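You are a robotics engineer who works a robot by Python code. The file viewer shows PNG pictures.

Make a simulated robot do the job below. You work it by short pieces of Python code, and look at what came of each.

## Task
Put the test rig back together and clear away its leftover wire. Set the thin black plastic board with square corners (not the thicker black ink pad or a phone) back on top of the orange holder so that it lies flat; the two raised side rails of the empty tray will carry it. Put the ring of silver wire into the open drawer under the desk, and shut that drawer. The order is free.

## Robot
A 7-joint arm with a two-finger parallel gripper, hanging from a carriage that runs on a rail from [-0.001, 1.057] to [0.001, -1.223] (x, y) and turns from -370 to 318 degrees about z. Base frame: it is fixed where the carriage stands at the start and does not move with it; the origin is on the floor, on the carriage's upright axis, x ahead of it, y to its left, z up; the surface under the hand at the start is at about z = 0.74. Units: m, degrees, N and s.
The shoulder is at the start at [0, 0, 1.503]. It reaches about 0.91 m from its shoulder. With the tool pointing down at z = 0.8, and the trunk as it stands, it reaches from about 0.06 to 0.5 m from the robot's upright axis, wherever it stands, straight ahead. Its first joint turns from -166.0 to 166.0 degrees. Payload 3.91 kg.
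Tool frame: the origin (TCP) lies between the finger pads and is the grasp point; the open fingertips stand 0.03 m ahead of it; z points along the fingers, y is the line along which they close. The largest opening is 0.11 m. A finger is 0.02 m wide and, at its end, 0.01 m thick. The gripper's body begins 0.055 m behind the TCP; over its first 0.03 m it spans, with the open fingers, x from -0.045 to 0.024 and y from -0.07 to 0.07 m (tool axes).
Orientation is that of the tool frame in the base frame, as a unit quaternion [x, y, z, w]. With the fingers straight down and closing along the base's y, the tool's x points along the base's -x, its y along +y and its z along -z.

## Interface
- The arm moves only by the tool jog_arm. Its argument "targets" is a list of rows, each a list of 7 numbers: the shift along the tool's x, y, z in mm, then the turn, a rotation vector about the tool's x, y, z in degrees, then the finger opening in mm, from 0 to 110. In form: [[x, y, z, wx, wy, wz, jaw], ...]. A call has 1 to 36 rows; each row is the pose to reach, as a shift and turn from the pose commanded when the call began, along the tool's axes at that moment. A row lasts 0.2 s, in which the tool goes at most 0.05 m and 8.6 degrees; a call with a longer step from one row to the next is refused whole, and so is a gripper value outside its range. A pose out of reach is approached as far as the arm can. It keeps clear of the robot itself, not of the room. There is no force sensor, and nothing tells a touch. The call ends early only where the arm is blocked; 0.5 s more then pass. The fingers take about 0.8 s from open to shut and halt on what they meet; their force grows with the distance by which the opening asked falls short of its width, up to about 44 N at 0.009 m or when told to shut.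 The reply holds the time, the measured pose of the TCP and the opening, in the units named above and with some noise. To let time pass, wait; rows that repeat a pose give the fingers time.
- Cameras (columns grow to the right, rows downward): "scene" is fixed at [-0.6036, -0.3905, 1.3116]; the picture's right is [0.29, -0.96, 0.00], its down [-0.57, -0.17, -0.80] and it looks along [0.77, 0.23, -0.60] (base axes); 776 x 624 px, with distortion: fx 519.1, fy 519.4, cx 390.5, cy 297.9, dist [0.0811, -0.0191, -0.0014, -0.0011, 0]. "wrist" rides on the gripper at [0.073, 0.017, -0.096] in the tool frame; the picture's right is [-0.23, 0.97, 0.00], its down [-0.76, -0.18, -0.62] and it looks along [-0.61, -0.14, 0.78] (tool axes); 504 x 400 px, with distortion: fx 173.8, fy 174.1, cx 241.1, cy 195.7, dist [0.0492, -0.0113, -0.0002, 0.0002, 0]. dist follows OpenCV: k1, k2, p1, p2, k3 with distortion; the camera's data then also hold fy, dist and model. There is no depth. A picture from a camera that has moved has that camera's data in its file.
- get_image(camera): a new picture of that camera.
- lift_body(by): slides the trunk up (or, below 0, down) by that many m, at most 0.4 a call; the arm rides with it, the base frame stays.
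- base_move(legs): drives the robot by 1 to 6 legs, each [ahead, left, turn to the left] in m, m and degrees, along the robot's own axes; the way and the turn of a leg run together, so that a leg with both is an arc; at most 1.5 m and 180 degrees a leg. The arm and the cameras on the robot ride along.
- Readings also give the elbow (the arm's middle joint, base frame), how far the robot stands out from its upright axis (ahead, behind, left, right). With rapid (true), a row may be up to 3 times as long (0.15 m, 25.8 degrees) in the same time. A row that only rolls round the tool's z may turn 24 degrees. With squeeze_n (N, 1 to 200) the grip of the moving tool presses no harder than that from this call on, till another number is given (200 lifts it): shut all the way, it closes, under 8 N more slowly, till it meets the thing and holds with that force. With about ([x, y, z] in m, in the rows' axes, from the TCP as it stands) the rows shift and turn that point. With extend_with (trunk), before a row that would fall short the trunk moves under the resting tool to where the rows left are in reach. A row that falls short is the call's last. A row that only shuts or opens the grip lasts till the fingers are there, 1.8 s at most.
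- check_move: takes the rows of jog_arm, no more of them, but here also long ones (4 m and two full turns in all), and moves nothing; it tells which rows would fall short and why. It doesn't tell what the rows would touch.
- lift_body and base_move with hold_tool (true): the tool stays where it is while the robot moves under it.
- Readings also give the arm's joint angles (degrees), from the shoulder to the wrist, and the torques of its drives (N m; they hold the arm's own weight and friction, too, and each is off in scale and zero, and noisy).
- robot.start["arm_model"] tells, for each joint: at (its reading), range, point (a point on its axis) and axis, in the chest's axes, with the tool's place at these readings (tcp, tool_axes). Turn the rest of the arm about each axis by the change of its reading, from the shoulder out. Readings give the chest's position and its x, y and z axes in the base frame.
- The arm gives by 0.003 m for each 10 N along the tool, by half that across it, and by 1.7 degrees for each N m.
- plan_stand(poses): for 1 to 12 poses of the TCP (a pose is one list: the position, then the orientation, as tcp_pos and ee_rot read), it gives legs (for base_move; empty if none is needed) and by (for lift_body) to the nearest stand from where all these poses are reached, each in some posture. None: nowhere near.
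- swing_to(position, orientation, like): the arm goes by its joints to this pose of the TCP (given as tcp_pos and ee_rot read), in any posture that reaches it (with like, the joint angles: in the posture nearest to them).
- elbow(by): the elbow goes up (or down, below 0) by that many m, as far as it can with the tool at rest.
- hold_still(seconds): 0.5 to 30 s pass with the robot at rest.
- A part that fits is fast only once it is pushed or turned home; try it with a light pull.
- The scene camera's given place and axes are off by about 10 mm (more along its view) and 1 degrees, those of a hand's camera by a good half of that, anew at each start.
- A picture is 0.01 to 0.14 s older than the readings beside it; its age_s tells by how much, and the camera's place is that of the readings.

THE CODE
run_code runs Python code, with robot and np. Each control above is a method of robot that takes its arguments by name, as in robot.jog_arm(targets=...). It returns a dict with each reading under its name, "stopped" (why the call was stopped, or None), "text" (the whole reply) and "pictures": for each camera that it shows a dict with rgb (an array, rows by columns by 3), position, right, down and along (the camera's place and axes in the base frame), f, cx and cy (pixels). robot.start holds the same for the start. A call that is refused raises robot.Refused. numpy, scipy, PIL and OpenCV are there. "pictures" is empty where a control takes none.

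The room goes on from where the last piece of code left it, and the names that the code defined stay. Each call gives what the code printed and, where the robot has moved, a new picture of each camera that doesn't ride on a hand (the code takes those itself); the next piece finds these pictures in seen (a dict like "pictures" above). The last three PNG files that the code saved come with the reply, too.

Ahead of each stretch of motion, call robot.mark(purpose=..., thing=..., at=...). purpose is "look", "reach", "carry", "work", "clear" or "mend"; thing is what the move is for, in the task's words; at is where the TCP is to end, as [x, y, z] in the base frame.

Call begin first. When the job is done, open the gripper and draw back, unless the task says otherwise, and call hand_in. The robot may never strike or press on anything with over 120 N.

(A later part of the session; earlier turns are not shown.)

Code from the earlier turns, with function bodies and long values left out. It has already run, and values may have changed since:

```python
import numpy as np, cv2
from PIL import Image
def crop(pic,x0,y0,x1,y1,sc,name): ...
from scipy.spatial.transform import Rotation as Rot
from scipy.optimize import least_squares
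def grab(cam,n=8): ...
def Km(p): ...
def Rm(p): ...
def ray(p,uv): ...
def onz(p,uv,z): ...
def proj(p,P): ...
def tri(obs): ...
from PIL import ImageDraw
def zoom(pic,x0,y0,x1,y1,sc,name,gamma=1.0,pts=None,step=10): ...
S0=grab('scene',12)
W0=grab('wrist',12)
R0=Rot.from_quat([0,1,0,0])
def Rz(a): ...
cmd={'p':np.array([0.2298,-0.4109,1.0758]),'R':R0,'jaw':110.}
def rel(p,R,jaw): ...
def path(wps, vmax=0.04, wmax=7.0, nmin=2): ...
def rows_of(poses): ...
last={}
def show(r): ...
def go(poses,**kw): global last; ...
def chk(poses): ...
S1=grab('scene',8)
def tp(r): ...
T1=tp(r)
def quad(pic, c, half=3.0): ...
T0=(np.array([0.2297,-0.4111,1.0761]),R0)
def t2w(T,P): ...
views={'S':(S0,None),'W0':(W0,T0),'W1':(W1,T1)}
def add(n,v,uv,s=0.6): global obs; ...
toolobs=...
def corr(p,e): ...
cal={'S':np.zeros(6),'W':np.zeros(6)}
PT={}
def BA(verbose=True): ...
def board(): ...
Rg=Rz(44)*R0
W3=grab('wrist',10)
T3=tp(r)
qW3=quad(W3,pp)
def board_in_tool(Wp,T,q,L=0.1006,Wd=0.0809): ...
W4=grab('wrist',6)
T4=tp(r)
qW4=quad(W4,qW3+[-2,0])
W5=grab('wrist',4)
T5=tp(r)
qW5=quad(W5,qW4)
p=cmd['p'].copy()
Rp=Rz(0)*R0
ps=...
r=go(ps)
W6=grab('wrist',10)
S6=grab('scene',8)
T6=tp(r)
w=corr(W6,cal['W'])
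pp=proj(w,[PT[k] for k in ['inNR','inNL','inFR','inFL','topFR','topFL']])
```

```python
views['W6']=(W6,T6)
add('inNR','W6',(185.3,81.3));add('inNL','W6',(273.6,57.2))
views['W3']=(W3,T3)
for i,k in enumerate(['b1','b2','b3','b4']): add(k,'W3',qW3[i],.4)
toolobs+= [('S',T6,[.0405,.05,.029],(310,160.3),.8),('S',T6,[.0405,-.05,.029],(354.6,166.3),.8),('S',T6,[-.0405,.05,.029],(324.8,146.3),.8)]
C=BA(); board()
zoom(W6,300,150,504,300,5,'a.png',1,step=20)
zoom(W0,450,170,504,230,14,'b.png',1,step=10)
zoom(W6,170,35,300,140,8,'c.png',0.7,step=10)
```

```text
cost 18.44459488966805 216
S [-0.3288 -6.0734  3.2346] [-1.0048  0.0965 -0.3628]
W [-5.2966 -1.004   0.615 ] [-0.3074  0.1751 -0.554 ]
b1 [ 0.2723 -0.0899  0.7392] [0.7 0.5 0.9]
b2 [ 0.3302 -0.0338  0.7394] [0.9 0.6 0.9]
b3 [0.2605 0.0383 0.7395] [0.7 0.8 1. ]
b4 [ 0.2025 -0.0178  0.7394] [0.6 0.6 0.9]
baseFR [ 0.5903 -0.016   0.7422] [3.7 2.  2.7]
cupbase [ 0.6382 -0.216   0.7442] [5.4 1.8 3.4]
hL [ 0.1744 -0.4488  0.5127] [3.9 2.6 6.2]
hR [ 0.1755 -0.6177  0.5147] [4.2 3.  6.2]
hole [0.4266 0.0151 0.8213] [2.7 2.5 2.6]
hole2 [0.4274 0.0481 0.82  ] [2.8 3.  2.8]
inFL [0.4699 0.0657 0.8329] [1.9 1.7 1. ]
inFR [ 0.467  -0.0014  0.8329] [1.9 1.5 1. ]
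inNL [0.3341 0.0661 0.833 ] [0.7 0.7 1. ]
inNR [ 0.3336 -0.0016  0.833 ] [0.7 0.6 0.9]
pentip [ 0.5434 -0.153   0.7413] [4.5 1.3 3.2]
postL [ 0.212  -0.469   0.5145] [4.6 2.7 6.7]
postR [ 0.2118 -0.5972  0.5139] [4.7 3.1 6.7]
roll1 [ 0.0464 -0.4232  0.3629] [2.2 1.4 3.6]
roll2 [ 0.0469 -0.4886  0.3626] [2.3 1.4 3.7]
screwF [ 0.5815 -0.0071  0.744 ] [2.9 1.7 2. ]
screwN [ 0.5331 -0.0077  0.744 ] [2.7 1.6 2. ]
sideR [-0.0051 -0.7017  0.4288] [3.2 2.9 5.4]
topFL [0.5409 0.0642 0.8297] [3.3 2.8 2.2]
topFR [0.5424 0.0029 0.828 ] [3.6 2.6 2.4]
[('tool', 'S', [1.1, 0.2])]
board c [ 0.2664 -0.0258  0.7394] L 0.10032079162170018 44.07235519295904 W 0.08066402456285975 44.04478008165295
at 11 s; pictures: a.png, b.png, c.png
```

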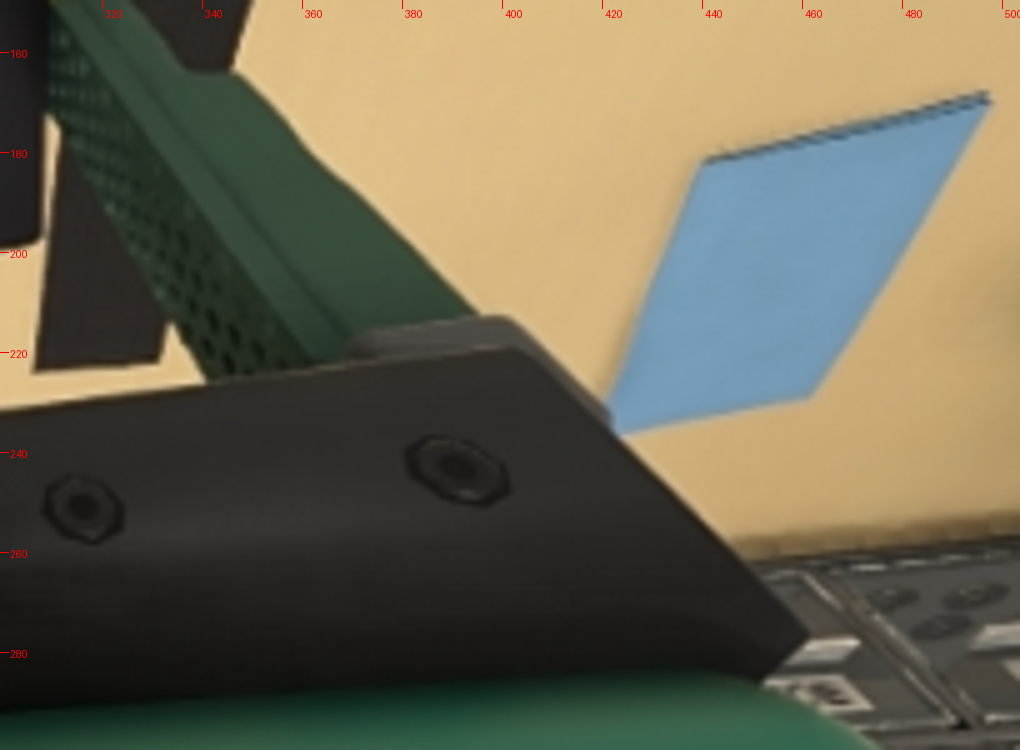

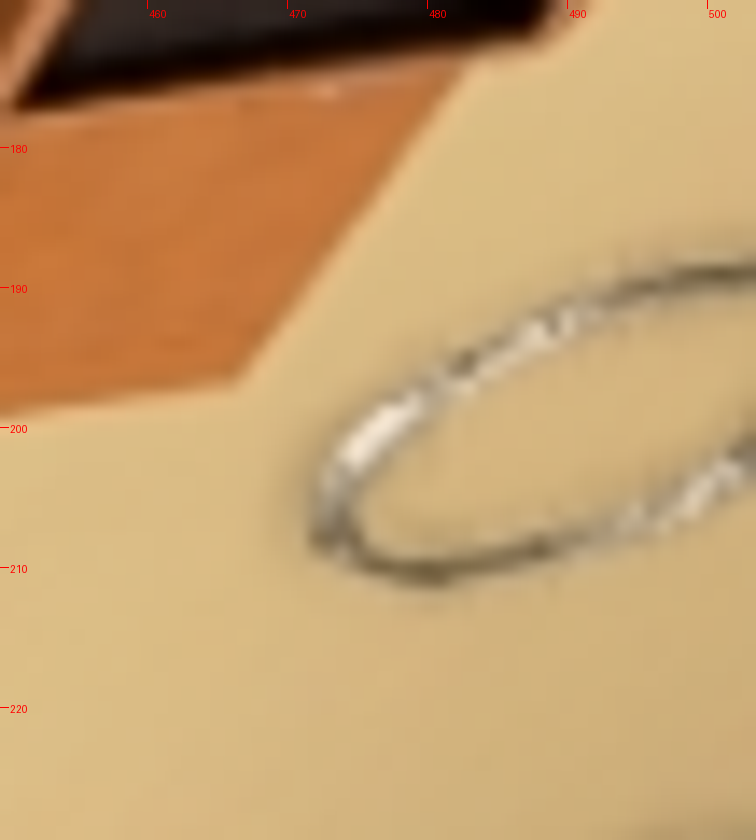

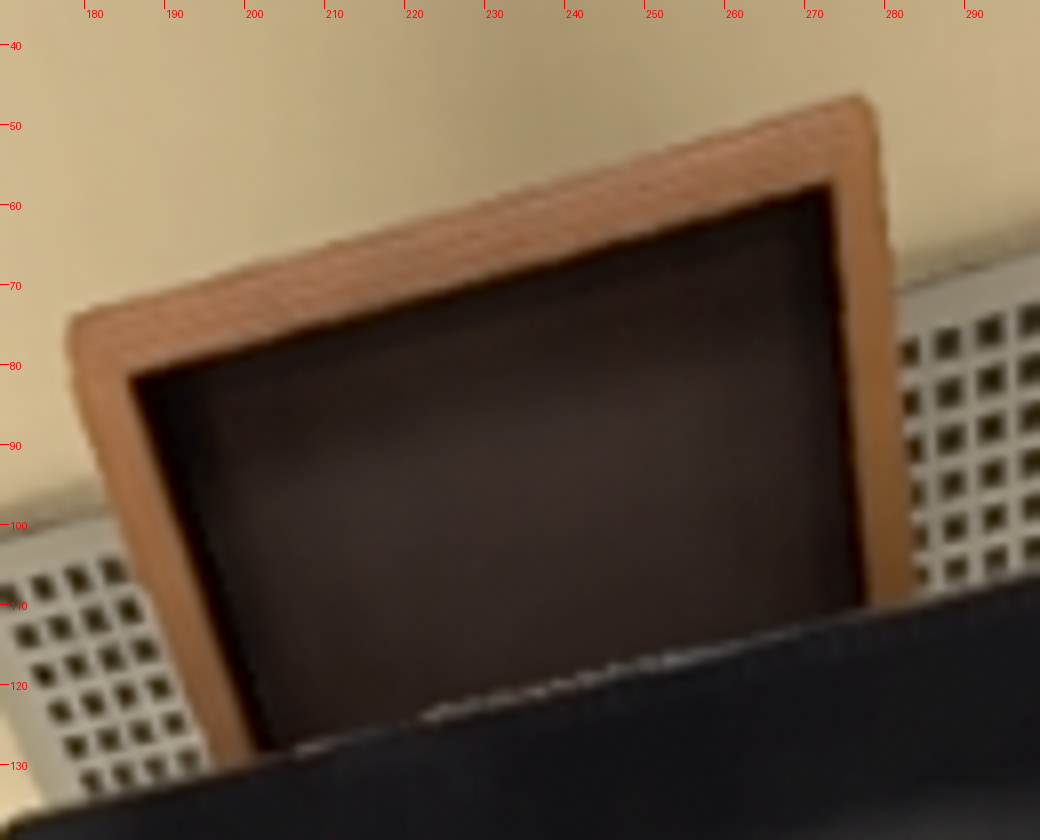

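```python
p0=cmd['p'].copy(); tgt=np.array([0.4015,0.0323,0.8640])
r=go([(p0+(tgt-p0)*t,Rp,0) for t in (0.2,0.5,0.76,0.92,1.0)])
W7=grab('wrist',8); S7=grab('scene',8); T7=tp(r)
qW7=quad(W7,qW5); print(qW7-qW5)
zoom(W7,120,30,400,260,4,'a.png',0.7,step=20,pts=qW5)
zoom(S7,295,130,395,200,11,'b.png',0.7,step=10)
```

```text
stopped None
  time_s 12.6
  tcp_pos [0.4019, 0.0308, 0.8638]
  ee_rot [0.0, 1.0, 0.001, 0.0]
  grip_width 0.0987
  joint angles [45.7, 7.8, -57.6, 77.9, 6.7, -82.1, 10.7]
  joint torques [-0.44, 7.82, 0.73, 5.23, 0.18, 0.16, -0.09]
  elbow [0.0679, -0.0264, 1.1523]
  chest position [-0.0003, -0.0, 1.5024]
  robot x, y, heading [0.0055, 0.002, 0.1]
  cmd [0.4015 0.0323 0.864 ] meas-cmd mm [ 0.4 -1.5 -0.2] rot [0.1146 0.     0.    ]
Traceback (most recent call last):
  File "code17", line 5, in <module>
    qW7=quad(W7,qW5); print(qW7-qW5)
  File "code7", line 18, in quad
    u=cv2.undistortPoints(np.array(pts).reshape(-1,1,2),Km(pic),np.array(pic['dist'])).reshape(-1,2)
      ~~~~~~~~~~~~~~~~~~~^^^^^^^^^^^^^^^^^^^^^^^^^^^^^^^^^^^^^^^^^^^^^^^^^^^^^^^^^^^^^
cv2.error: OpenCV(4.12.0) /io/opencv/modules/calib3d/src/undistort.dispatch.cpp:347: error: (-215:Assertion failed) CV_IS_MAT(_src) && CV_IS_MAT(_dst) && (_src->rows == 1 || _src->cols == 1) && (_dst->rows == 1 || _dst->cols == 1) && _src->cols + _src->rows - 1 == _dst->rows + _dst->cols - 1 && (CV_MAT_TYPE(_src->type) == CV_32FC2 || CV_MAT_TYPE(_src->type) == CV_64FC2) && (CV_MAT_TYPE(_dst->type) == CV_32FC2 || CV_MAT_TYPE(_dst->type) == CV_64FC2) in function 'cvUndistortPointsInternal'
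at 13 s; pictures: scene
```

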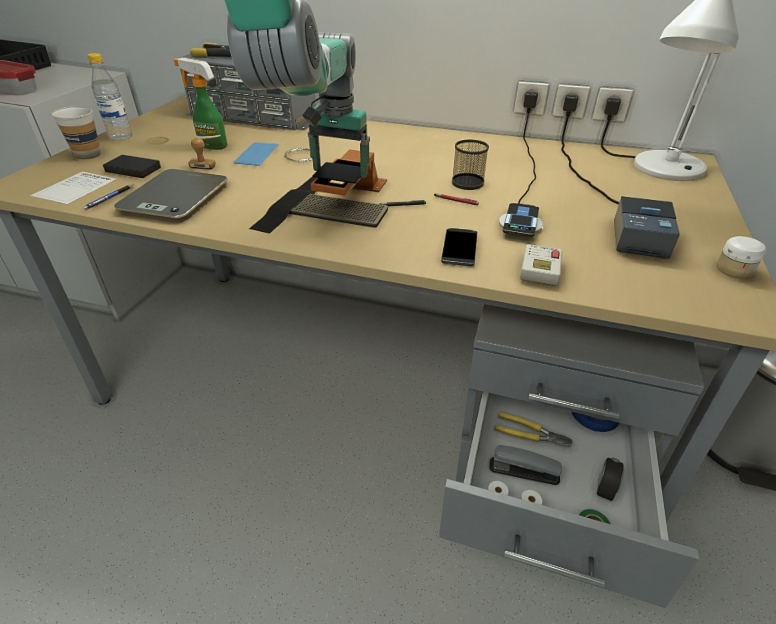

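```python
zoom(W7,120,30,400,260,4,'a.png',0.7,step=20,pts=qW5)
zoom(S7,295,130,395,200,11,'b.png',0.7,step=10)
Sc=C['S']
rp=np.array([[285,155],[287,151.5],[293,149.3],[300,148.5],[307,149],[312,150.7],[315.7,154],[313,157.3],[306,159.3],[299,160.3],[292,159.5],[287,157.7]])
P=onz(Sc,rp,0.744); 
def circ(P):
    A=np.c_[2*P[:,:2],np.ones(len(P))]; s=np.linalg.lstsq(A,(P[:,:2]**2).sum(1),rcond=None)[0]; return s[:2],np.sqrt(s[2]+s[:2]@s[:2])
print(P,circ(P))
rw=np.array([[473,205],[476,200.5],[482,196],[490,192.2],[500,189],[503,201.5],[497,206],[489,208.5],[480,210.3],[475,209]])
P=onz(C['W0'],rw,0.744); print(P,circ(P))
print('cab',onz(Sc,[[294,129],[313,123],[190,117]],0.74),'blue',onz(Sc,[[234,163],[260,165],[278,144],[254,142]],0.742),'spray',onz(Sc,[[212,145]],0.74),'stamp',onz(Sc,[[202,165]],0.74))
```

```text
[[0.6413 0.2936 0.744 ]
 [0.6653 0.2992 0.744 ]
 [0.6852 0.2904 0.744 ]
 [0.6969 0.2744 0.744 ]
 [0.7    0.2544 0.744 ]
 [0.6934 0.2362 0.744 ]
 [0.6752 0.2171 0.744 ]
 [0.6518 0.215  0.744 ]
 [0.6332 0.2274 0.744 ]
 [0.621  0.2424 0.744 ]
 [0.6197 0.2624 0.744 ]
 [0.6263 0.2804 0.744 ]] (array([0.6598, 0.257 ]), np.float64(0.041205418954412))
[[0.6818 0.2192 0.744 ]
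 [0.6627 0.2176 0.744 ]
 [0.6462 0.2244 0.744 ]
 [0.6347 0.2382 0.744 ]
 [0.6273 0.2585 0.744 ]
 [0.6847 0.2978 0.744 ]
 [0.7022 0.2919 0.744 ]
 [0.7093 0.2747 0.744 ]
 [0.7123 0.2525 0.744 ]
 [0.7026 0.2345 0.744 ]] (array([0.6702, 0.2601]), np.float64(0.04248974042145606))
cab [[0.8405 0.361  0.74  ]
 [0.9082 0.3275 0.74  ]
 [0.8234 0.7104 0.74  ]] blue [[0.5521 0.3985 0.742 ]
 [0.5633 0.3283 0.742 ]
 [0.7111 0.3498 0.742 ]
 [0.7016 0.4209 0.742 ]] spray [[0.6457 0.5225 0.74  ]] stamp [[0.5168 0.4721 0.74  ]]
at 13 s; pictures: a.png, b.png
```

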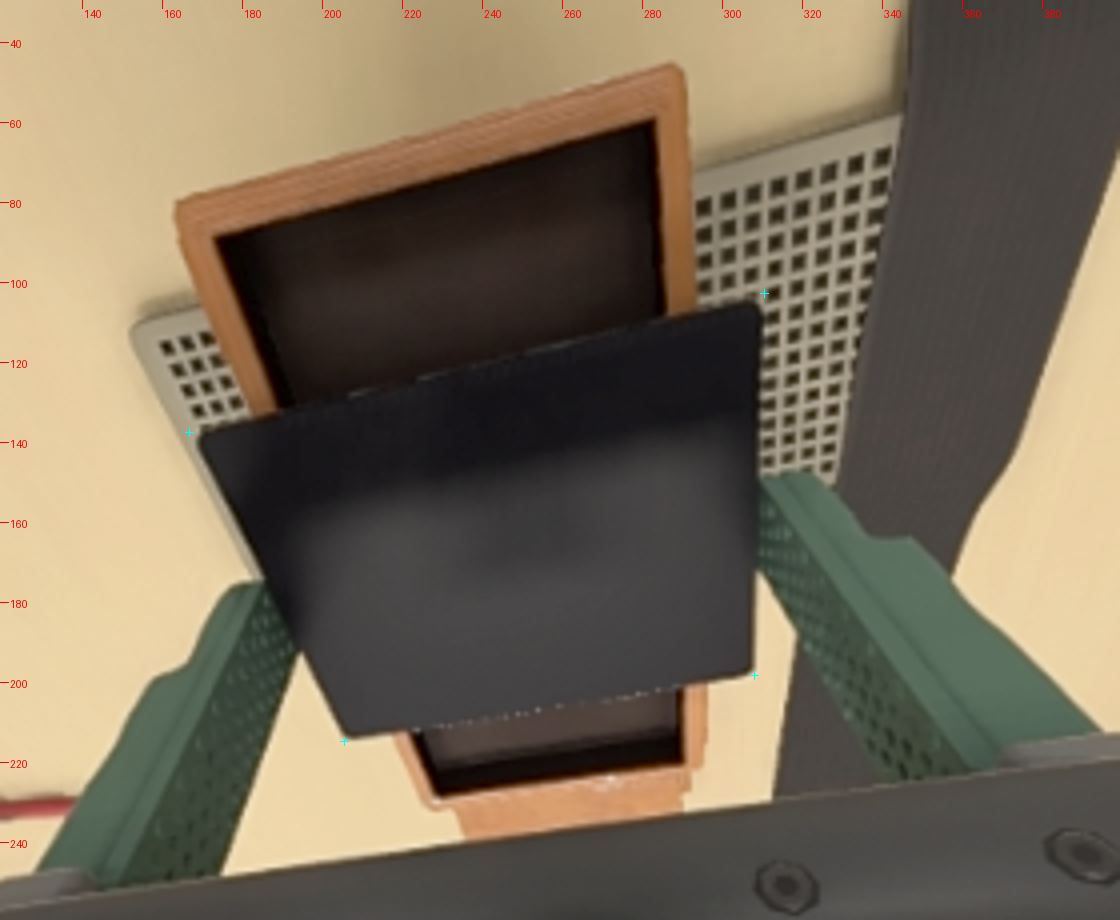

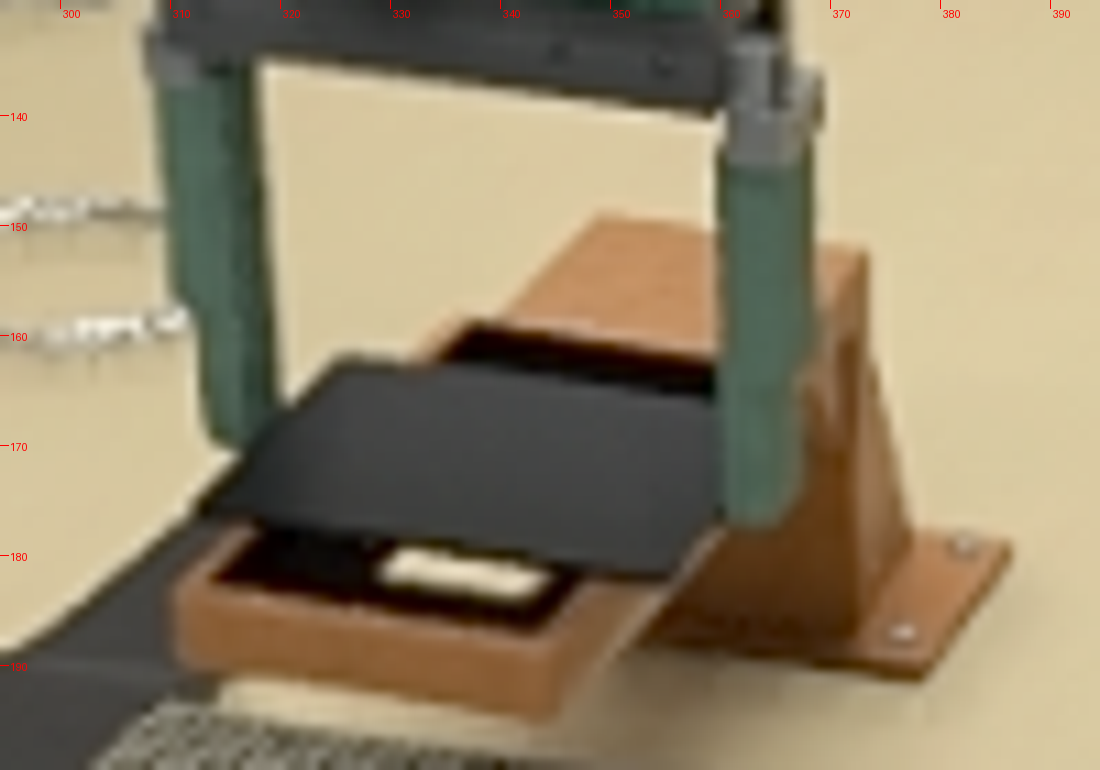

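```python
views['W7']=(W7,T7)
add('inNR','W7',(173.3,88.5));add('inNL','W7',(283.5,58.7));add('inFR','W7',(228,228.7));add('inFL','W7',(291,220.7))
C=BA(False)
for k in ['inNR','inNL','inFR','inFL']: print(k,PT[k])
w=C['W7']
M=np.array([[.0403,-.0502,0],[-.0403,-.0502,0],[-.0403,.0502,0],[.0403,.0502,0]])
s=least_squares(lambda x:(proj(w,R0.apply(M)+x)-qW5).ravel(),[.4,.03,.83]); print('board now',s.x, 'on desk',PT['b1'][2])
Sc=C['S'];w0=C['W0']
def line3(p1,l1,p2,l2):
    d=ray(p2,l2); n=np.cross(d[0],d[1]); e=ray(p1,l1); t=((p2['position']-p1['position'])@n)/(e@n); return p1['position']+e*t[:,None]
print('floor right edge',line3(Sc,[[628.5,430],[637.5,529]],w0,[[146.3,16.5],[176,90]]))
print('right wall top',line3(Sc,[[650.5,432],[664.3,539]],w0,[[127.5,8],[165.3,94]]))
print('left wall top',line3(Sc,[[485.5,393],[467,482]],w0,[[246,2],[256,70]]))
print('green',tri([(Sc,(594.5,520)),(w0,(176,32.5))]))
```

```text
inNR [ 0.3334 -0.0014  0.833 ]
inNL [0.3338 0.0659 0.8331]
inFR [ 0.4664 -0.0025  0.8331]
inFL [0.4689 0.0649 0.833 ]
board now [0.4    0.0311 0.8341] on desk 0.7392228587297359
floor right edge [[ 0.364  -0.7067  0.2757]
 [ 0.1224 -0.7168  0.2491]]
right wall top [[ 0.2958 -0.7265  0.3595]
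 [ 0.0637 -0.7385  0.3289]]
left wall top [[ 0.2102 -0.3631  0.4528]
 [ 0.0639 -0.3599  0.3318]]
green (array([ 0.0582, -0.6115,  0.3332]), [array([-0.8, -0.1]), array([-0.4,  0.1])])
at 13 s; pictures: none, as the robot has not moved
```

```python
am=robot.start['arm_model']; q0=np.array(am['at']); AP=np.array(am['point']); AX=np.array(am['axis']); AX/=np.linalg.norm(AX,axis=1,keepdims=True); RG=np.array(am['range'])
def fk(q,chest=np.array([0,0,1.5023]),yaw=0):
    R=np.eye(3); t=np.zeros(3); pts=[]
    for i in range(7):
        pts.append(R@AP[i]+t)
        Ri=Rot.from_rotvec(AX[i]*np.radians(q[i]-q0[i])).as_matrix(); t=t+R@(AP[i]-Ri@AP[i]); R=R@Ri
    Y=Rz(yaw).as_matrix()
    return Y@(R@am['tcp']+t)+chest, Rot.from_matrix(Y@R@np.array(am['tool_axes']).T), np.array(pts)@Y.T+chest
print(fk(last['joint angles'])[0],last['tcp_pos'])
def ik(p,R,qs,chest,yaw=0):
    def f(q):
        a,b,_=fk(q,chest,yaw); return np.r_[(a-p)*1000,(b*R.inv()).as_rotvec(degrees=True)*3,(q-qs)*0.003]
    s=least_squares(f,np.clip(qs,RG[:,0]+.1,RG[:,1]-.1),bounds=(RG[:,0],RG[:,1])); return s.x,np.linalg.norm(s.fun[:6])
qc=np.array(last['joint angles'])
def Ry(a): return Rot.from_euler('y',a,degrees=True)
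for X in (0.62,0.663):
  for tilt in (0,5,10,15,20):
    for cz in (1.10,1.2,1.3):
        R=Ry(-tilt)*R0; tip=np.array([X,0.258,0.741]); p=tip-R.apply([0,0,.03])
        q,e=ik(p,R,qc,np.array([0,0.258,cz])); print(X,tilt,cz,q.round(0),round(e,1),fk(q,np.array([0,0.258,cz]))[2][3].round(2))
```

```text
[0.4014 0.032  0.8638] [0.4019, 0.0308, 0.8638]
0.62 0 1.1 [  20.   52.  -39.   64.   31. -107.   17.] 0.0 [0.29 0.18 0.91]
0.62 0 1.2 [ 18.  49. -41.  53.  30. -94.  14.] 0.0 [0.28 0.19 0.99]
0.62 0 1.3 [  9.  52. -39.  25.  31. -73.   7.] 0.0 [0.3  0.24 1.11]
0.62 5 1.1 [  22.   49.  -40.   71.   30. -105.   18.] 0.0 [0.28 0.17 0.89]
0.62 5 1.2 [ 21.  45. -43.  61.  28. -92.  15.] 0.0 [0.26 0.18 0.97]
0.62 5 1.3 [ 15.  46. -43.  41.  28. -75.  12.] 0.0 [0.27 0.21 1.07]
0.62 10 1.1 [  25.   46.  -42.   77.   28. -103.   19.] 0.0 [0.26 0.17 0.87]
0.62 10 1.2 [ 25.  41. -45.  68.  25. -89.  16.] 0.0 [0.24 0.18 0.95]
0.62 10 1.3 [ 20.  41. -45.  50.  25. -73.  14.] 0.0 [0.25 0.2  1.05]
0.62 15 1.1 [  27.   43.  -43.   83.   25. -100.   19.] 0.0 [0.25 0.16 0.86]
0.62 15 1.2 [ 27.  38. -46.  74.  22. -86.  17.] 0.0 [0.23 0.17 0.94]
0.62 15 1.3 [ 24.  37. -47.  57.  22. -71.  15.] 0.0 [0.23 0.19 1.03]
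0.62 20 1.1 [ 30.  40. -44.  88.  23. -96.  19.] 0.0 [0.23 0.16 0.84]
0.62 20 1.2 [ 30.  35. -48.  78.  20. -83.  17.] 0.0 [0.21 0.17 0.92]
0.62 20 1.3 [ 27.  33. -49.  63.  19. -67.  16.] 0.0 [0.21 0.18 1.02]
0.663 0 1.1 [ 13.  61. -37.  45.  32. -99.  12.] 0.0 [0.32 0.2  0.95]
0.663 0 1.2 [  8.  61. -37.  25.  32. -82.   7.] 0.0 [0.33 0.24 1.06]
0.663 0 1.3 [  5.  59. -44.  12.  40. -62.   5.] 23.5 [0.32 0.26 1.14]
0.663 5 1.1 [ 17.  57. -38.  55.  31. -98.  15.] 0.0 [0.31 0.19 0.93]
0.663 5 1.2 [ 14.  54. -40.  42.  30. -84.  11.] 0.0 [0.3  0.21 1.01]
0.663 5 1.3 [  5.  58. -45.  12.  40. -60.   5.] 11.4 [0.32 0.26 1.14]
0.663 10 1.1 [ 20.  53. -40.  63.  29. -96.  16.] 0.0 [0.29 0.18 0.91]
0.663 10 1.2 [ 18.  49. -42.  52.  28. -83.  14.] 0.0 [0.28 0.19 0.99]
0.663 10 1.3 [  6.  55. -37.  18.  31. -60.   6.] 0.0 [0.31 0.25 1.12]
0.663 15 1.1 [ 22.  49. -41.  70.  27. -94.  17.] 0.0 [0.28 0.17 0.89]
0.663 15 1.2 [ 21.  45. -43.  59.  25. -81.  15.] 0.0 [0.26 0.18 0.97]
0.663 15 1.3 [ 14.  47. -42.  37.  27. -62.  12.] 0.0 [0.28 0.22 1.08]
0.663 20 1.1 [ 25.  46. -42.  76.  25. -91.  18.] 0.0 [0.26 0.17 0.87]
0.663 20 1.2 [ 24.  42. -45.  65.  23. -78.  17.] 0.0 [0.25 0.18 0.95]
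0.663 20 1.3 [ 18.  42. -45.  46.  24. -61.  14.] 0.0 [0.25 0.2  1.05]
at 13 s; pictures: none, as the robot has not moved
```

```python
for X in (0.60,0.62,0.64,0.663):
  for tilt in (0,8,15,22,30):
    R=Ry(-tilt)*R0; tip=np.array([X,0.258,0.741]); p=tip-R.apply([0,0,.03])
    print(X,tilt,robot.plan_stand(poses=[list(p)+list(R.as_quat())])['text'].replace('\n',' '))
print(onz(w0,[[146.3,15.5]],0.315),onz(w0,[[146.3,15.5]],0.30),onz(w0,[[146.3,15.5]],0.33))
for z in (0.30,0.315,0.33): print(z,onz(Sc,[[628.5,430],[637.5,529]],z))
for z in (0.42,0.43,0.44): print(z,onz(Sc,[[650.5,432],[664.3,539],[485.5,393],[467,482]],z),onz(w0,[[127.5,8],[165.3,94],[246,2],[256,70]],z))
```

```text
0.6 0 legs: [[-0.0001, 0.1509, 0.0]] by: -0.4
0.6 8 legs: [[-0.0002, 0.2259, 0.0]] by: -0.4
0.6 15 legs: [[-0.0001, 0.1509, 0.0]] by: -0.4
0.6 22 legs: [[-0.0001, 0.0759, 0.0]] by: -0.4
0.6 30 legs: [] by: -0.4
0.62 0 legs: [[-0.0001, 0.1509, 0.0]] by: -0.4
0.62 8 legs: [[-0.0001, 0.1509, 0.0]] by: -0.4
0.62 15 legs: [[-0.0002, 0.2259, 0.0]] by: -0.4
0.62 22 legs: [[-0.0001, 0.15, 0.0]] by: -0.4
0.62 30 legs: [[-0.0001, 0.0759, 0.0]] by: -0.4
0.64 0 legs: [[-0.0001, 0.1509, 0.0]] by: -0.4
0.64 8 legs: [[-0.0001, 0.1509, 0.0]] by: -0.4
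0.64 15 legs: [[-0.0001, 0.1509, 0.0]] by: -0.4
0.64 22 legs: [[-0.0002, 0.2259, 0.0]] by: -0.4
0.64 30 legs: [[-0.0001, 0.15, 0.0]] by: -0.4
0.663 0 legs: None by: None
0.663 8 legs: [[-0.0001, 0.1509, 0.0]] by: -0.4
0.663 15 legs: [[-0.0001, 0.1509, 0.0]] by: -0.4
0.663 22 legs: [[-0.0001, 0.1509, 0.0]] by: -0.4
0.663 30 legs: [[-0.0002, 0.2259, 0.0]] by: -0.4
[[-0.0021 -0.6932  0.315 ]] [[-0.0048 -0.6984  0.3   ]] [[ 0.0007 -0.6881  0.33  ]]
0.3 [[ 0.3415 -0.6993  0.3   ]
 [ 0.0881 -0.7011  0.3   ]]
0.315 [[ 0.3276 -0.6947  0.315 ]
 [ 0.0779 -0.6965  0.315 ]]
0.33 [[ 0.3138 -0.6901  0.33  ]
 [ 0.0678 -0.6918  0.33  ]]
0.42 [[ 0.2393 -0.7051  0.42  ]
 [ 0.0026 -0.7061  0.42  ]
 [ 0.2409 -0.3621  0.42  ]
 [ 0.0046 -0.3624  0.42  ]] [[-0.0073 -0.7016  0.42  ]
 [ 0.2096 -0.702   0.42  ]
 [ 0.0542 -0.3644  0.42  ]
 [ 0.2116 -0.3614  0.42  ]]
0.43 [[ 0.2299 -0.7015  0.43  ]
 [-0.0041 -0.7026  0.43  ]
 [ 0.2315 -0.3624  0.43  ]
 [-0.0021 -0.3627  0.43  ]] [[-0.0052 -0.6976  0.43  ]
 [ 0.2089 -0.6979  0.43  ]
 [ 0.0555 -0.3649  0.43  ]
 [ 0.2109 -0.3619  0.43  ]]
0.44 [[ 0.2206 -0.698   0.44  ]
 [-0.0108 -0.699   0.44  ]
 [ 0.2222 -0.3627  0.44  ]
 [-0.0089 -0.363   0.44  ]] [[-0.003  -0.6936  0.44  ]
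 [ 0.2082 -0.6939  0.44  ]
 [ 0.0568 -0.3653  0.44  ]
 [ 0.2101 -0.3625  0.44  ]]
at 13 s; pictures: scene
```

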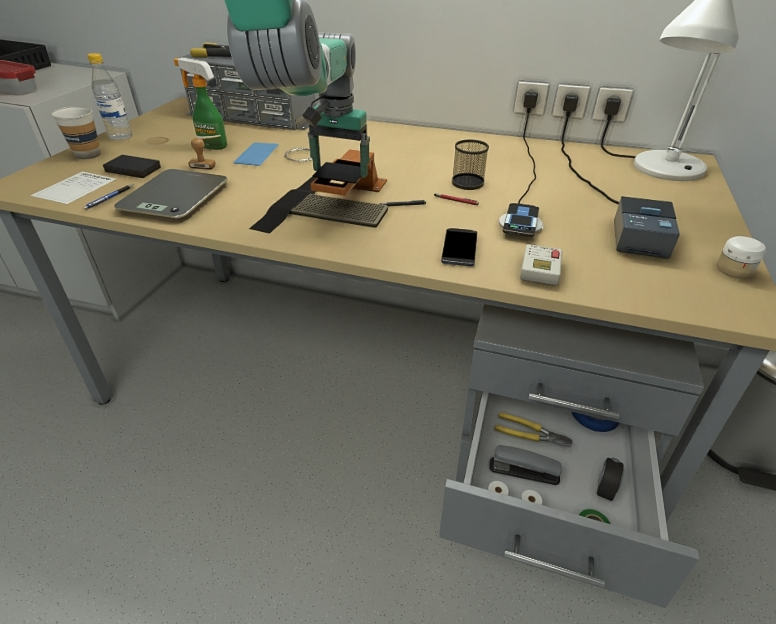

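```python
def topview(p,x0,x1,y0,y1,z,res,name=None,gamma=0.7,grid=0.05):
    xs=np.arange(x1,x0,-res); ys=np.arange(y1,y0,-res); Y,X=np.meshgrid(ys,xs)
    P=np.c_[X.ravel(),Y.ravel(),np.full(X.size,z)]
    c=(P-p['position'])@Rm(p); x=c[:,0]/c[:,2]; y=c[:,1]/c[:,2]; k1,k2,p1,p2,_=p['dist']; r2=x*x+y*y; d=1+k1*r2+k2*r2*r2
    u=(x*d+2*p1*x*y+p2*(r2+2*x*x))*p['f']+p['cx']; v=(y*d+p1*(r2+2*y*y)+2*p2*x*y)*p['fy']+p['cy']
    bad=(c[:,2]<=0)|(r2>5); u[bad]=-10
    im=cv2.remap(((p['rgb']/255.)**gamma*255).astype(np.uint8),u.reshape(X.shape).astype(np.float32),v.reshape(X.shape).astype(np.float32),cv2.INTER_CUBIC)
    im=Image.fromarray(im); dr=ImageDraw.Draw(im)
    for gx in np.arange(np.ceil(x0/grid)*grid,x1,grid):
        for gy in np.arange(np.ceil(y0/grid)*grid,y1,grid):
            a,b=(y1-gy)/res,(x1-gx)/res; dr.line([a-3,b,a+3,b],fill=(255,0,0)); dr.line([a,b-3,a,b+3],fill=(255,0,0))
        dr.text((2,(x1-gx)/res-5),'%.2f'%gx,fill=(255,0,0))
    for gy in np.arange(np.ceil(y0/grid)*grid,y1,grid): dr.text(((y1-gy)/res-10,2),'%.2f'%gy,fill=(255,0,0))
    if name: im.save(name)
    return im
topview(Sc,-0.03,0.36,-0.74,-0.33,0.315,0.0005,'a.png'); topview(w0,-0.03,0.36,-0.74,-0.33,0.315,0.0005,'b.png')
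```

```text
at 13 s; pictures: a.png, b.png
```

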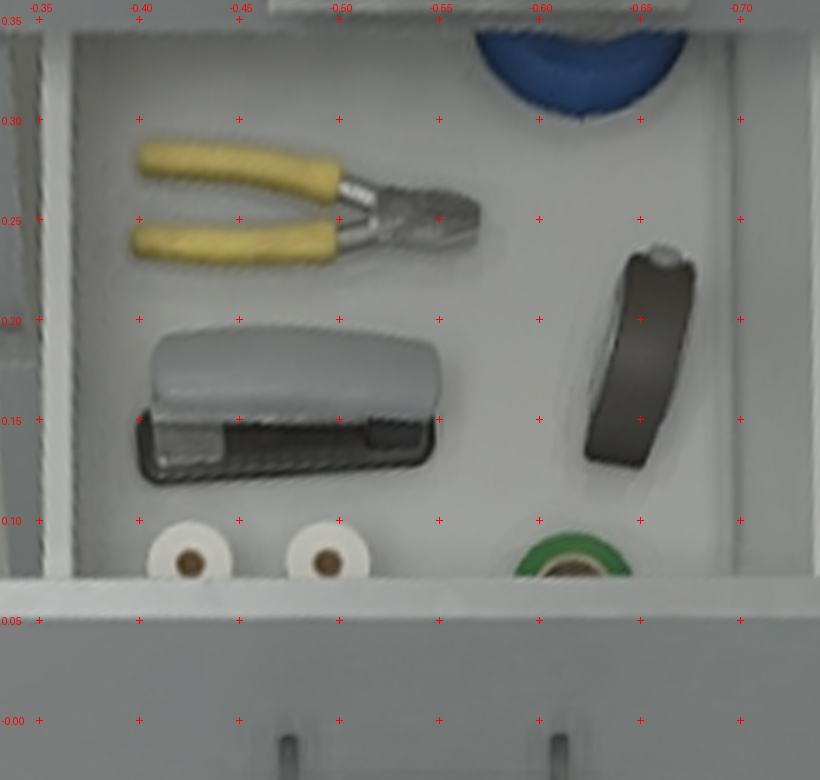

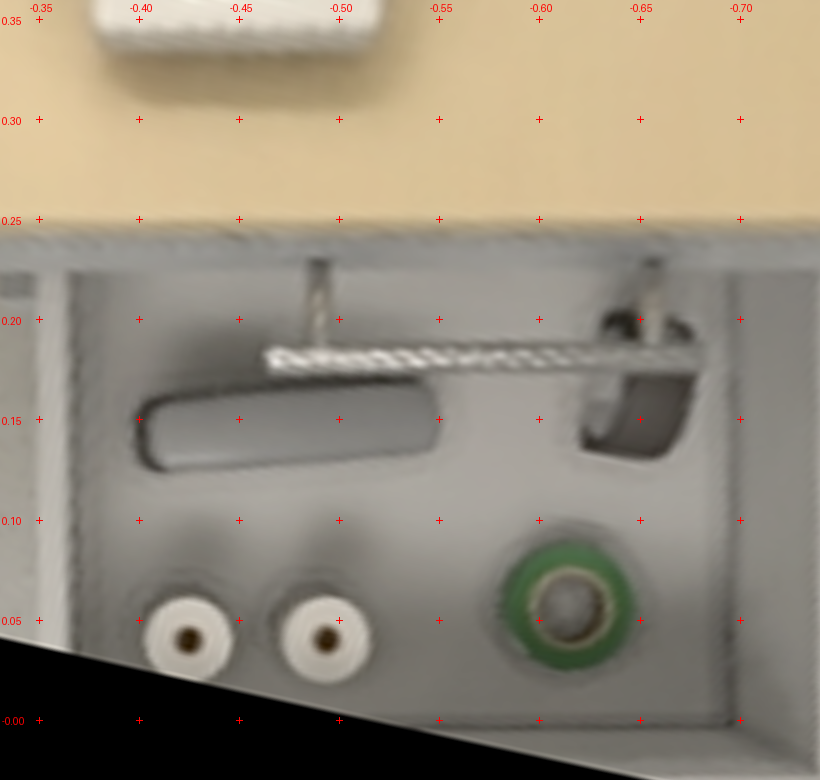

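```python
def onx(p,uv,x):
    d=ray(p,uv); t=(x-p['position'][0])/d[:,0]; return p['position']+d*t[:,None]
def ony(p,uv,y):
    d=ray(p,uv); t=(y-p['position'][1])/d[:,1]; return p['position']+d*t[:,None]
for x in (0.205,0.212,0.22): print(x,onx(Sc,[[474,349],[698,395],[468.5,388],[677,436],[474.3,339],[703,386]],x))
for z in (0.45,0.46,0.47): print(z,onz(Sc,[[445,485],[698.5,558.5],[446.5,478.5],[697.5,550]],z),onz(w0,[[107.5,5.5]],z))
for x in (-0.03,-0.04,-0.05): print(x,onx(Sc,[[439.5,536.5],[665,607],[517.3,536],[591,558]],x))
# hand's outline against the scene picture
def box(x0,x1,y0,y1,z0,z1): return np.array([[x,y,z] for x in (x0,x1) for y in (y0,y1) for z in (z0,z1)])
cw=np.array([.073,.017,-.096]); Rc=np.array([[-.23,.97,0],[-.76,-.18,-.62],[-.61,-.14,.78]]).T
cambox=box(-.013,.013,-.013,.013,-.03,0)@Rc.T+cw
body=box(-.045,.024,-.06,.06,-.10,-.055)
for Sx,T,n,bb in ((S1,T1,'a.png',(290,40,400,150)),(S7,T7,'b.png',(285,40,395,160)),(S0,T0,'c.png',(520,0,650,80))):
    zoom(Sx,*bb,8,n,0.8,pts=proj(Sc,t2w(T,np.r_[cambox,body])))
```

```text
0.205 [[ 0.205  -0.3258  0.5785]
 [ 0.205  -0.7362  0.5813]
 [ 0.205  -0.3256  0.4617]
 [ 0.205  -0.7376  0.4629]
 [ 0.205  -0.3236  0.6056]
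 [ 0.205  -0.7365  0.6053]]
0.212 [[ 0.212  -0.3252  0.5721]
 [ 0.212  -0.7393  0.5749]
 [ 0.212  -0.3251  0.4543]
 [ 0.212  -0.7407  0.4555]
 [ 0.212  -0.323   0.5994]
 [ 0.212  -0.7395  0.5991]]
0.22 [[ 0.22   -0.3246  0.5647]
 [ 0.22   -0.7428  0.5676]
 [ 0.22   -0.3245  0.4458]
 [ 0.22   -0.7442  0.447 ]
 [ 0.22   -0.3224  0.5923]
 [ 0.22   -0.743   0.592 ]]
0.45 [[-0.034  -0.3256  0.45  ]
 [-0.0345 -0.7434  0.45  ]
 [-0.02   -0.3254  0.45  ]
 [-0.02   -0.7442  0.45  ]] [[-0.0163 -0.7403  0.45  ]]
0.46 [[-0.0405 -0.3263  0.46  ]
 [-0.0411 -0.7393  0.46  ]
 [-0.0267 -0.3261  0.46  ]
 [-0.0267 -0.7401  0.46  ]] [[-0.014  -0.7355  0.46  ]]
0.47 [[-0.047  -0.327   0.47  ]
 [-0.0476 -0.7352  0.47  ]
 [-0.0334 -0.3269  0.47  ]
 [-0.0333 -0.736   0.47  ]] [[-0.0116 -0.7308  0.47  ]]
-0.03 [[-0.03   -0.3258  0.2627]
 [-0.03   -0.747   0.2657]
 [-0.03   -0.471   0.348 ]
 [-0.03   -0.602   0.3494]]
-0.04 [[-0.04   -0.3269  0.2813]
 [-0.04   -0.7407  0.2842]
 [-0.04   -0.4696  0.3651]
 [-0.04   -0.5983  0.3664]]
-0.05 [[-0.05   -0.328   0.2998]
 [-0.05   -0.7344  0.3027]
 [-0.05   -0.4681  0.3821]
 [-0.05   -0.5945  0.3835]]
at 13 s; pictures: a.png, b.png, c.png
```

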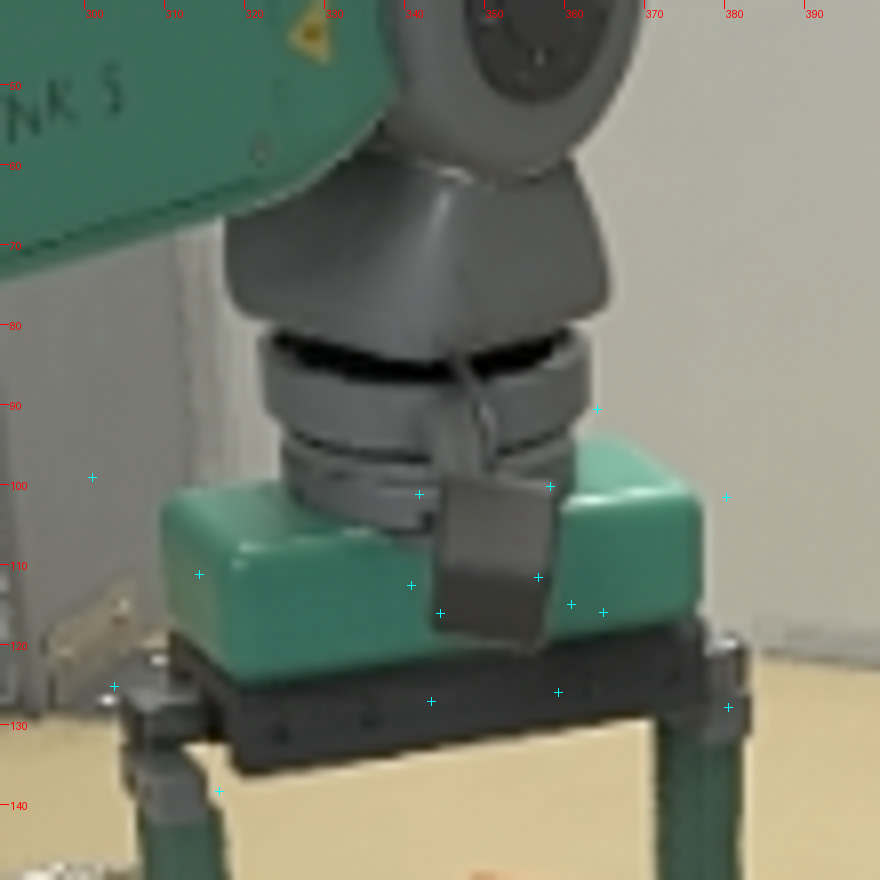

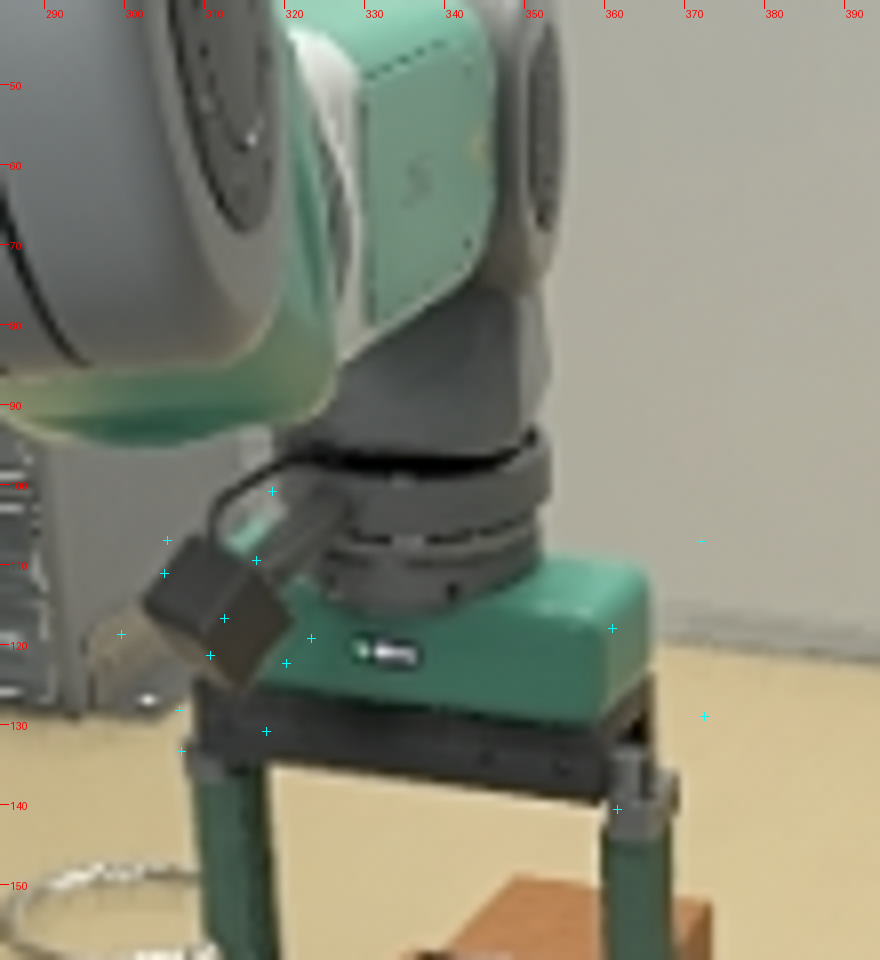

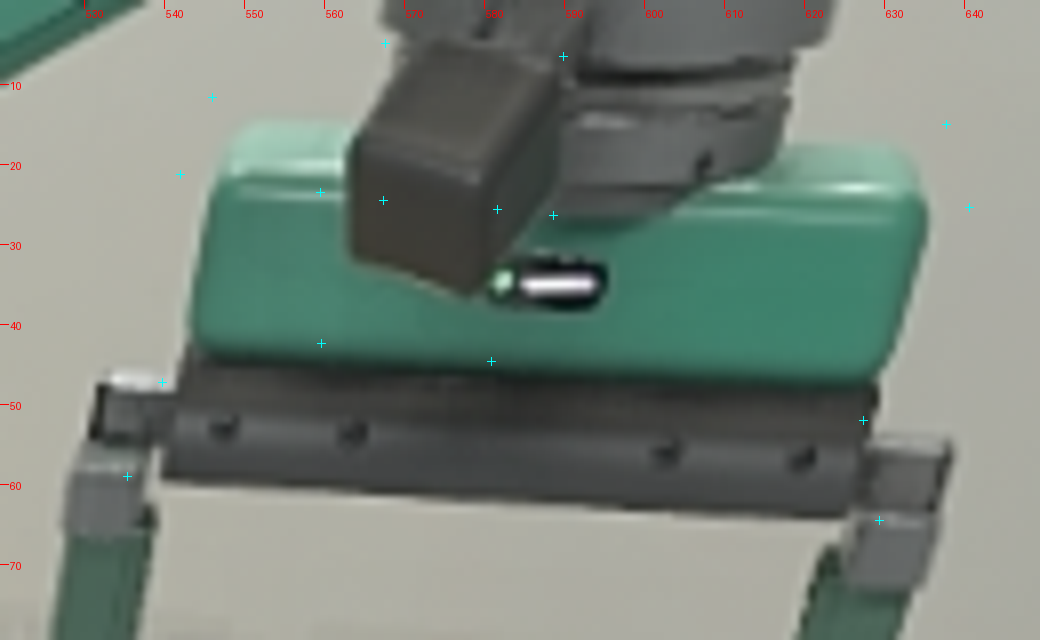

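```python
Rr=Rz(60)*R0
p=cmd['p'].copy()
robot.mark(purpose='clear',thing='thin black plastic board',at=[p[0],p[1],0.905])
r=go([(p,Rp,110)])
W8=grab('wrist',6)
zoom(W8,120,30,400,260,4,'a.png',0.7,step=20,pts=qW5)
ps=path([((p[0],p[1],0.90),Rp,110),((0.46,0.045,0.915),Rz(22)*R0,85),((0.55,0.07,0.91),Rr,36)],vmax=0.035,wmax=7.5)
for q in ps: print(q[0],(q[1]*R0.inv()).as_rotvec(degrees=True)[2].round(1),round(q[2]))
chk(ps)
```

```text
stopped None
  time_s 13.2
  tcp_pos [0.4009, 0.0316, 0.864]
  ee_rot [0.0, 1.0, 0.0, 0.0]
  grip_width 0.1101
  joint angles [45.6, 7.9, -57.6, 77.6, 6.8, -81.9, 10.9]
  joint torques [-0.05, 7.69, 1.36, 6.75, 0.12, -0.06, -0.09]
  elbow [0.0729, -0.0281, 1.1525]
  chest position [-0.0003, -0.0, 1.5023]
  robot x, y, heading [0.0055, 0.002, 0.1]
  cmd [0.4015 0.0323 0.864 ] meas-cmd mm [-0.6 -0.7  0. ] rot [0. 0. 0.]
[0.4015 0.0323 0.8733] 0.0 110
[0.4015 0.0323 0.8957] 0.0 110
[0.4168 0.0355 0.9096] 5.6 104
[0.435  0.0394 0.9131] 12.4 96
[0.4529 0.0433 0.9148] 19.2 88
[0.4701 0.0475 0.915 ] 26.0 80
[0.4868 0.0517 0.9149] 32.8 72
[0.5033 0.0561 0.9145] 39.6 63
[0.5193 0.0606 0.9137] 46.4 54
[0.5349 0.0652 0.9122] 53.2 45
[0.5456 0.0686 0.9107] 58.0 39
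[0.55 0.07 0.91] 60.0 36
every row is in reach
at 13 s; pictures: scene, a.png
```

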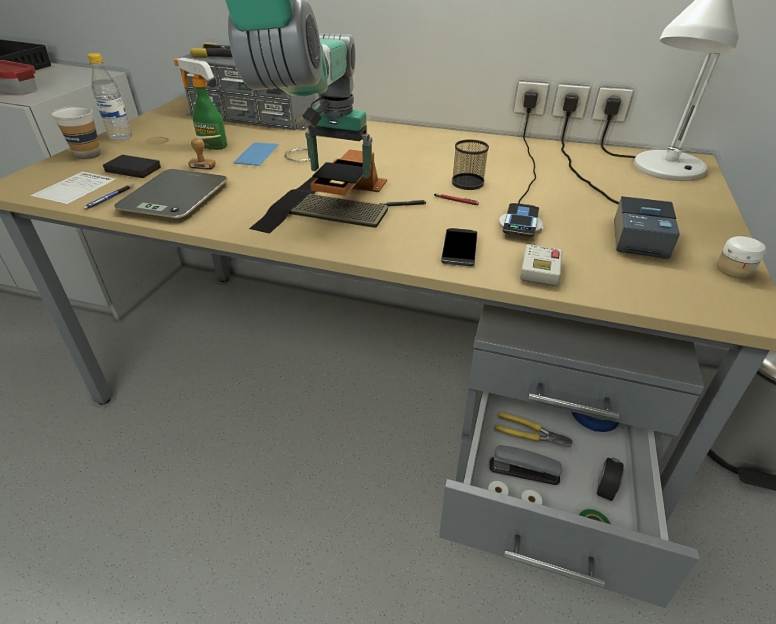

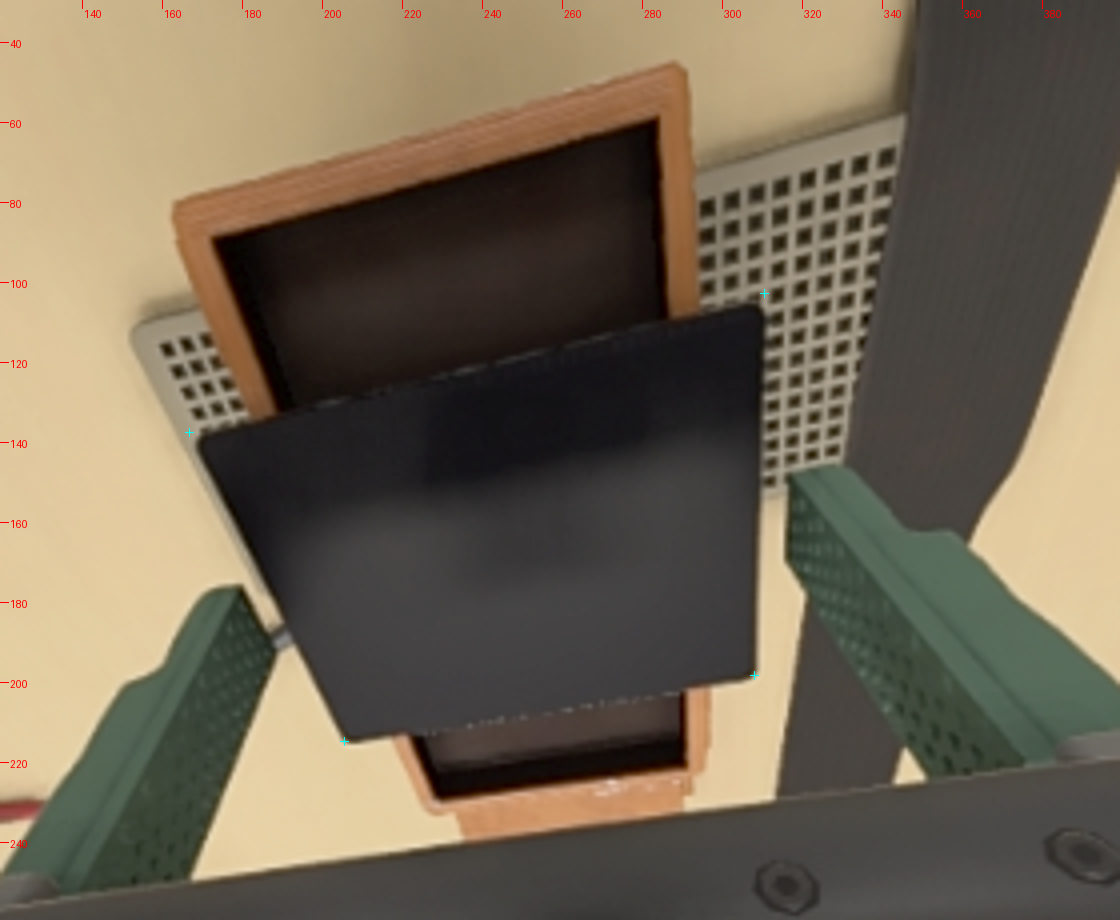

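```python
robot.mark(purpose='reach',thing='ring of silver wire',at=[0.627,0.279,0.771])
r=go(ps)
def body_move(fn,**kw):
    global last
    c0=np.array(last['chest position']); a0=np.array(last['chest axes'])
    r=fn(**kw); last=r; c1=np.array(r['chest position'])
    if not kw.get('hold_tool'): cmd['p']=cmd['p']+c1-c0
    show(r); print('  axes',r['chest axes'],'cmd',cmd['p'],'meas-cmd',(np.array(r['tcp_pos'])-cmd['p'])*1000)
    if r['stopped']: print(r['text'])
    return r
if not r['stopped']:
    r=body_move(robot.base_move,legs=[[0,0.20,0]])
W9=grab('wrist',8); S9=grab('scene',8); T9=tp(r)
zoom(W9,0,0,504,400,2.2,'a.png',0.9,step=50)
zoom(S9,295,130,395,200,11,'b.png',0.7,step=10)
```

```text
stopped None
  time_s 16.3
  tcp_pos [0.551, 0.0696, 0.9086]
  ee_rot [-0.501, 0.866, 0.001, 0.0]
  grip_width 0.0709
  joint angles [15.1, 40.9, -57.6, 43.9, 35.6, -72.5, -37.3]
  joint torques [-0.61, 20.46, 3.31, 5.07, 0.03, -0.16, -0.02]
  elbow [0.2484, -0.0327, 1.2478]
  chest position [-0.0004, -0.0, 1.5023]
  robot x, y, heading [0.0055, 0.002, 0.1]
  cmd [0.55 0.07 0.91] meas-cmd mm [ 1.  -0.4 -1.4] rot [0.0992 0.0573 0.1006]
stopped None
  time_s 18.5
  tcp_pos [0.5501, 0.2692, 0.9089]
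  ee_rot [-0.501, 0.866, 0.001, 0.0]
  grip_width 0.0379
  joint angles [15.0, 40.9, -57.5, 43.8, 35.5, -72.5, -37.3]
  joint torques [-0.26, 19.51, 3.63, 5.23, 0.01, -0.12, -0.09]
  elbow [0.2475, 0.1673, 1.2473]
  chest position [0.0002, 0.199, 1.5029]
  robot x, y, heading [-0.0071, 0.2, 0.1]
  axes [[1.0, 0.0, 0.0], [0.0, 1.0, 0.0], [0.0, 0.0, 1.0]] cmd [0.5506 0.269  0.9106] meas-cmd [-0.5  0.2 -1.7]
at 19 s; pictures: scene, a.png, b.png
```

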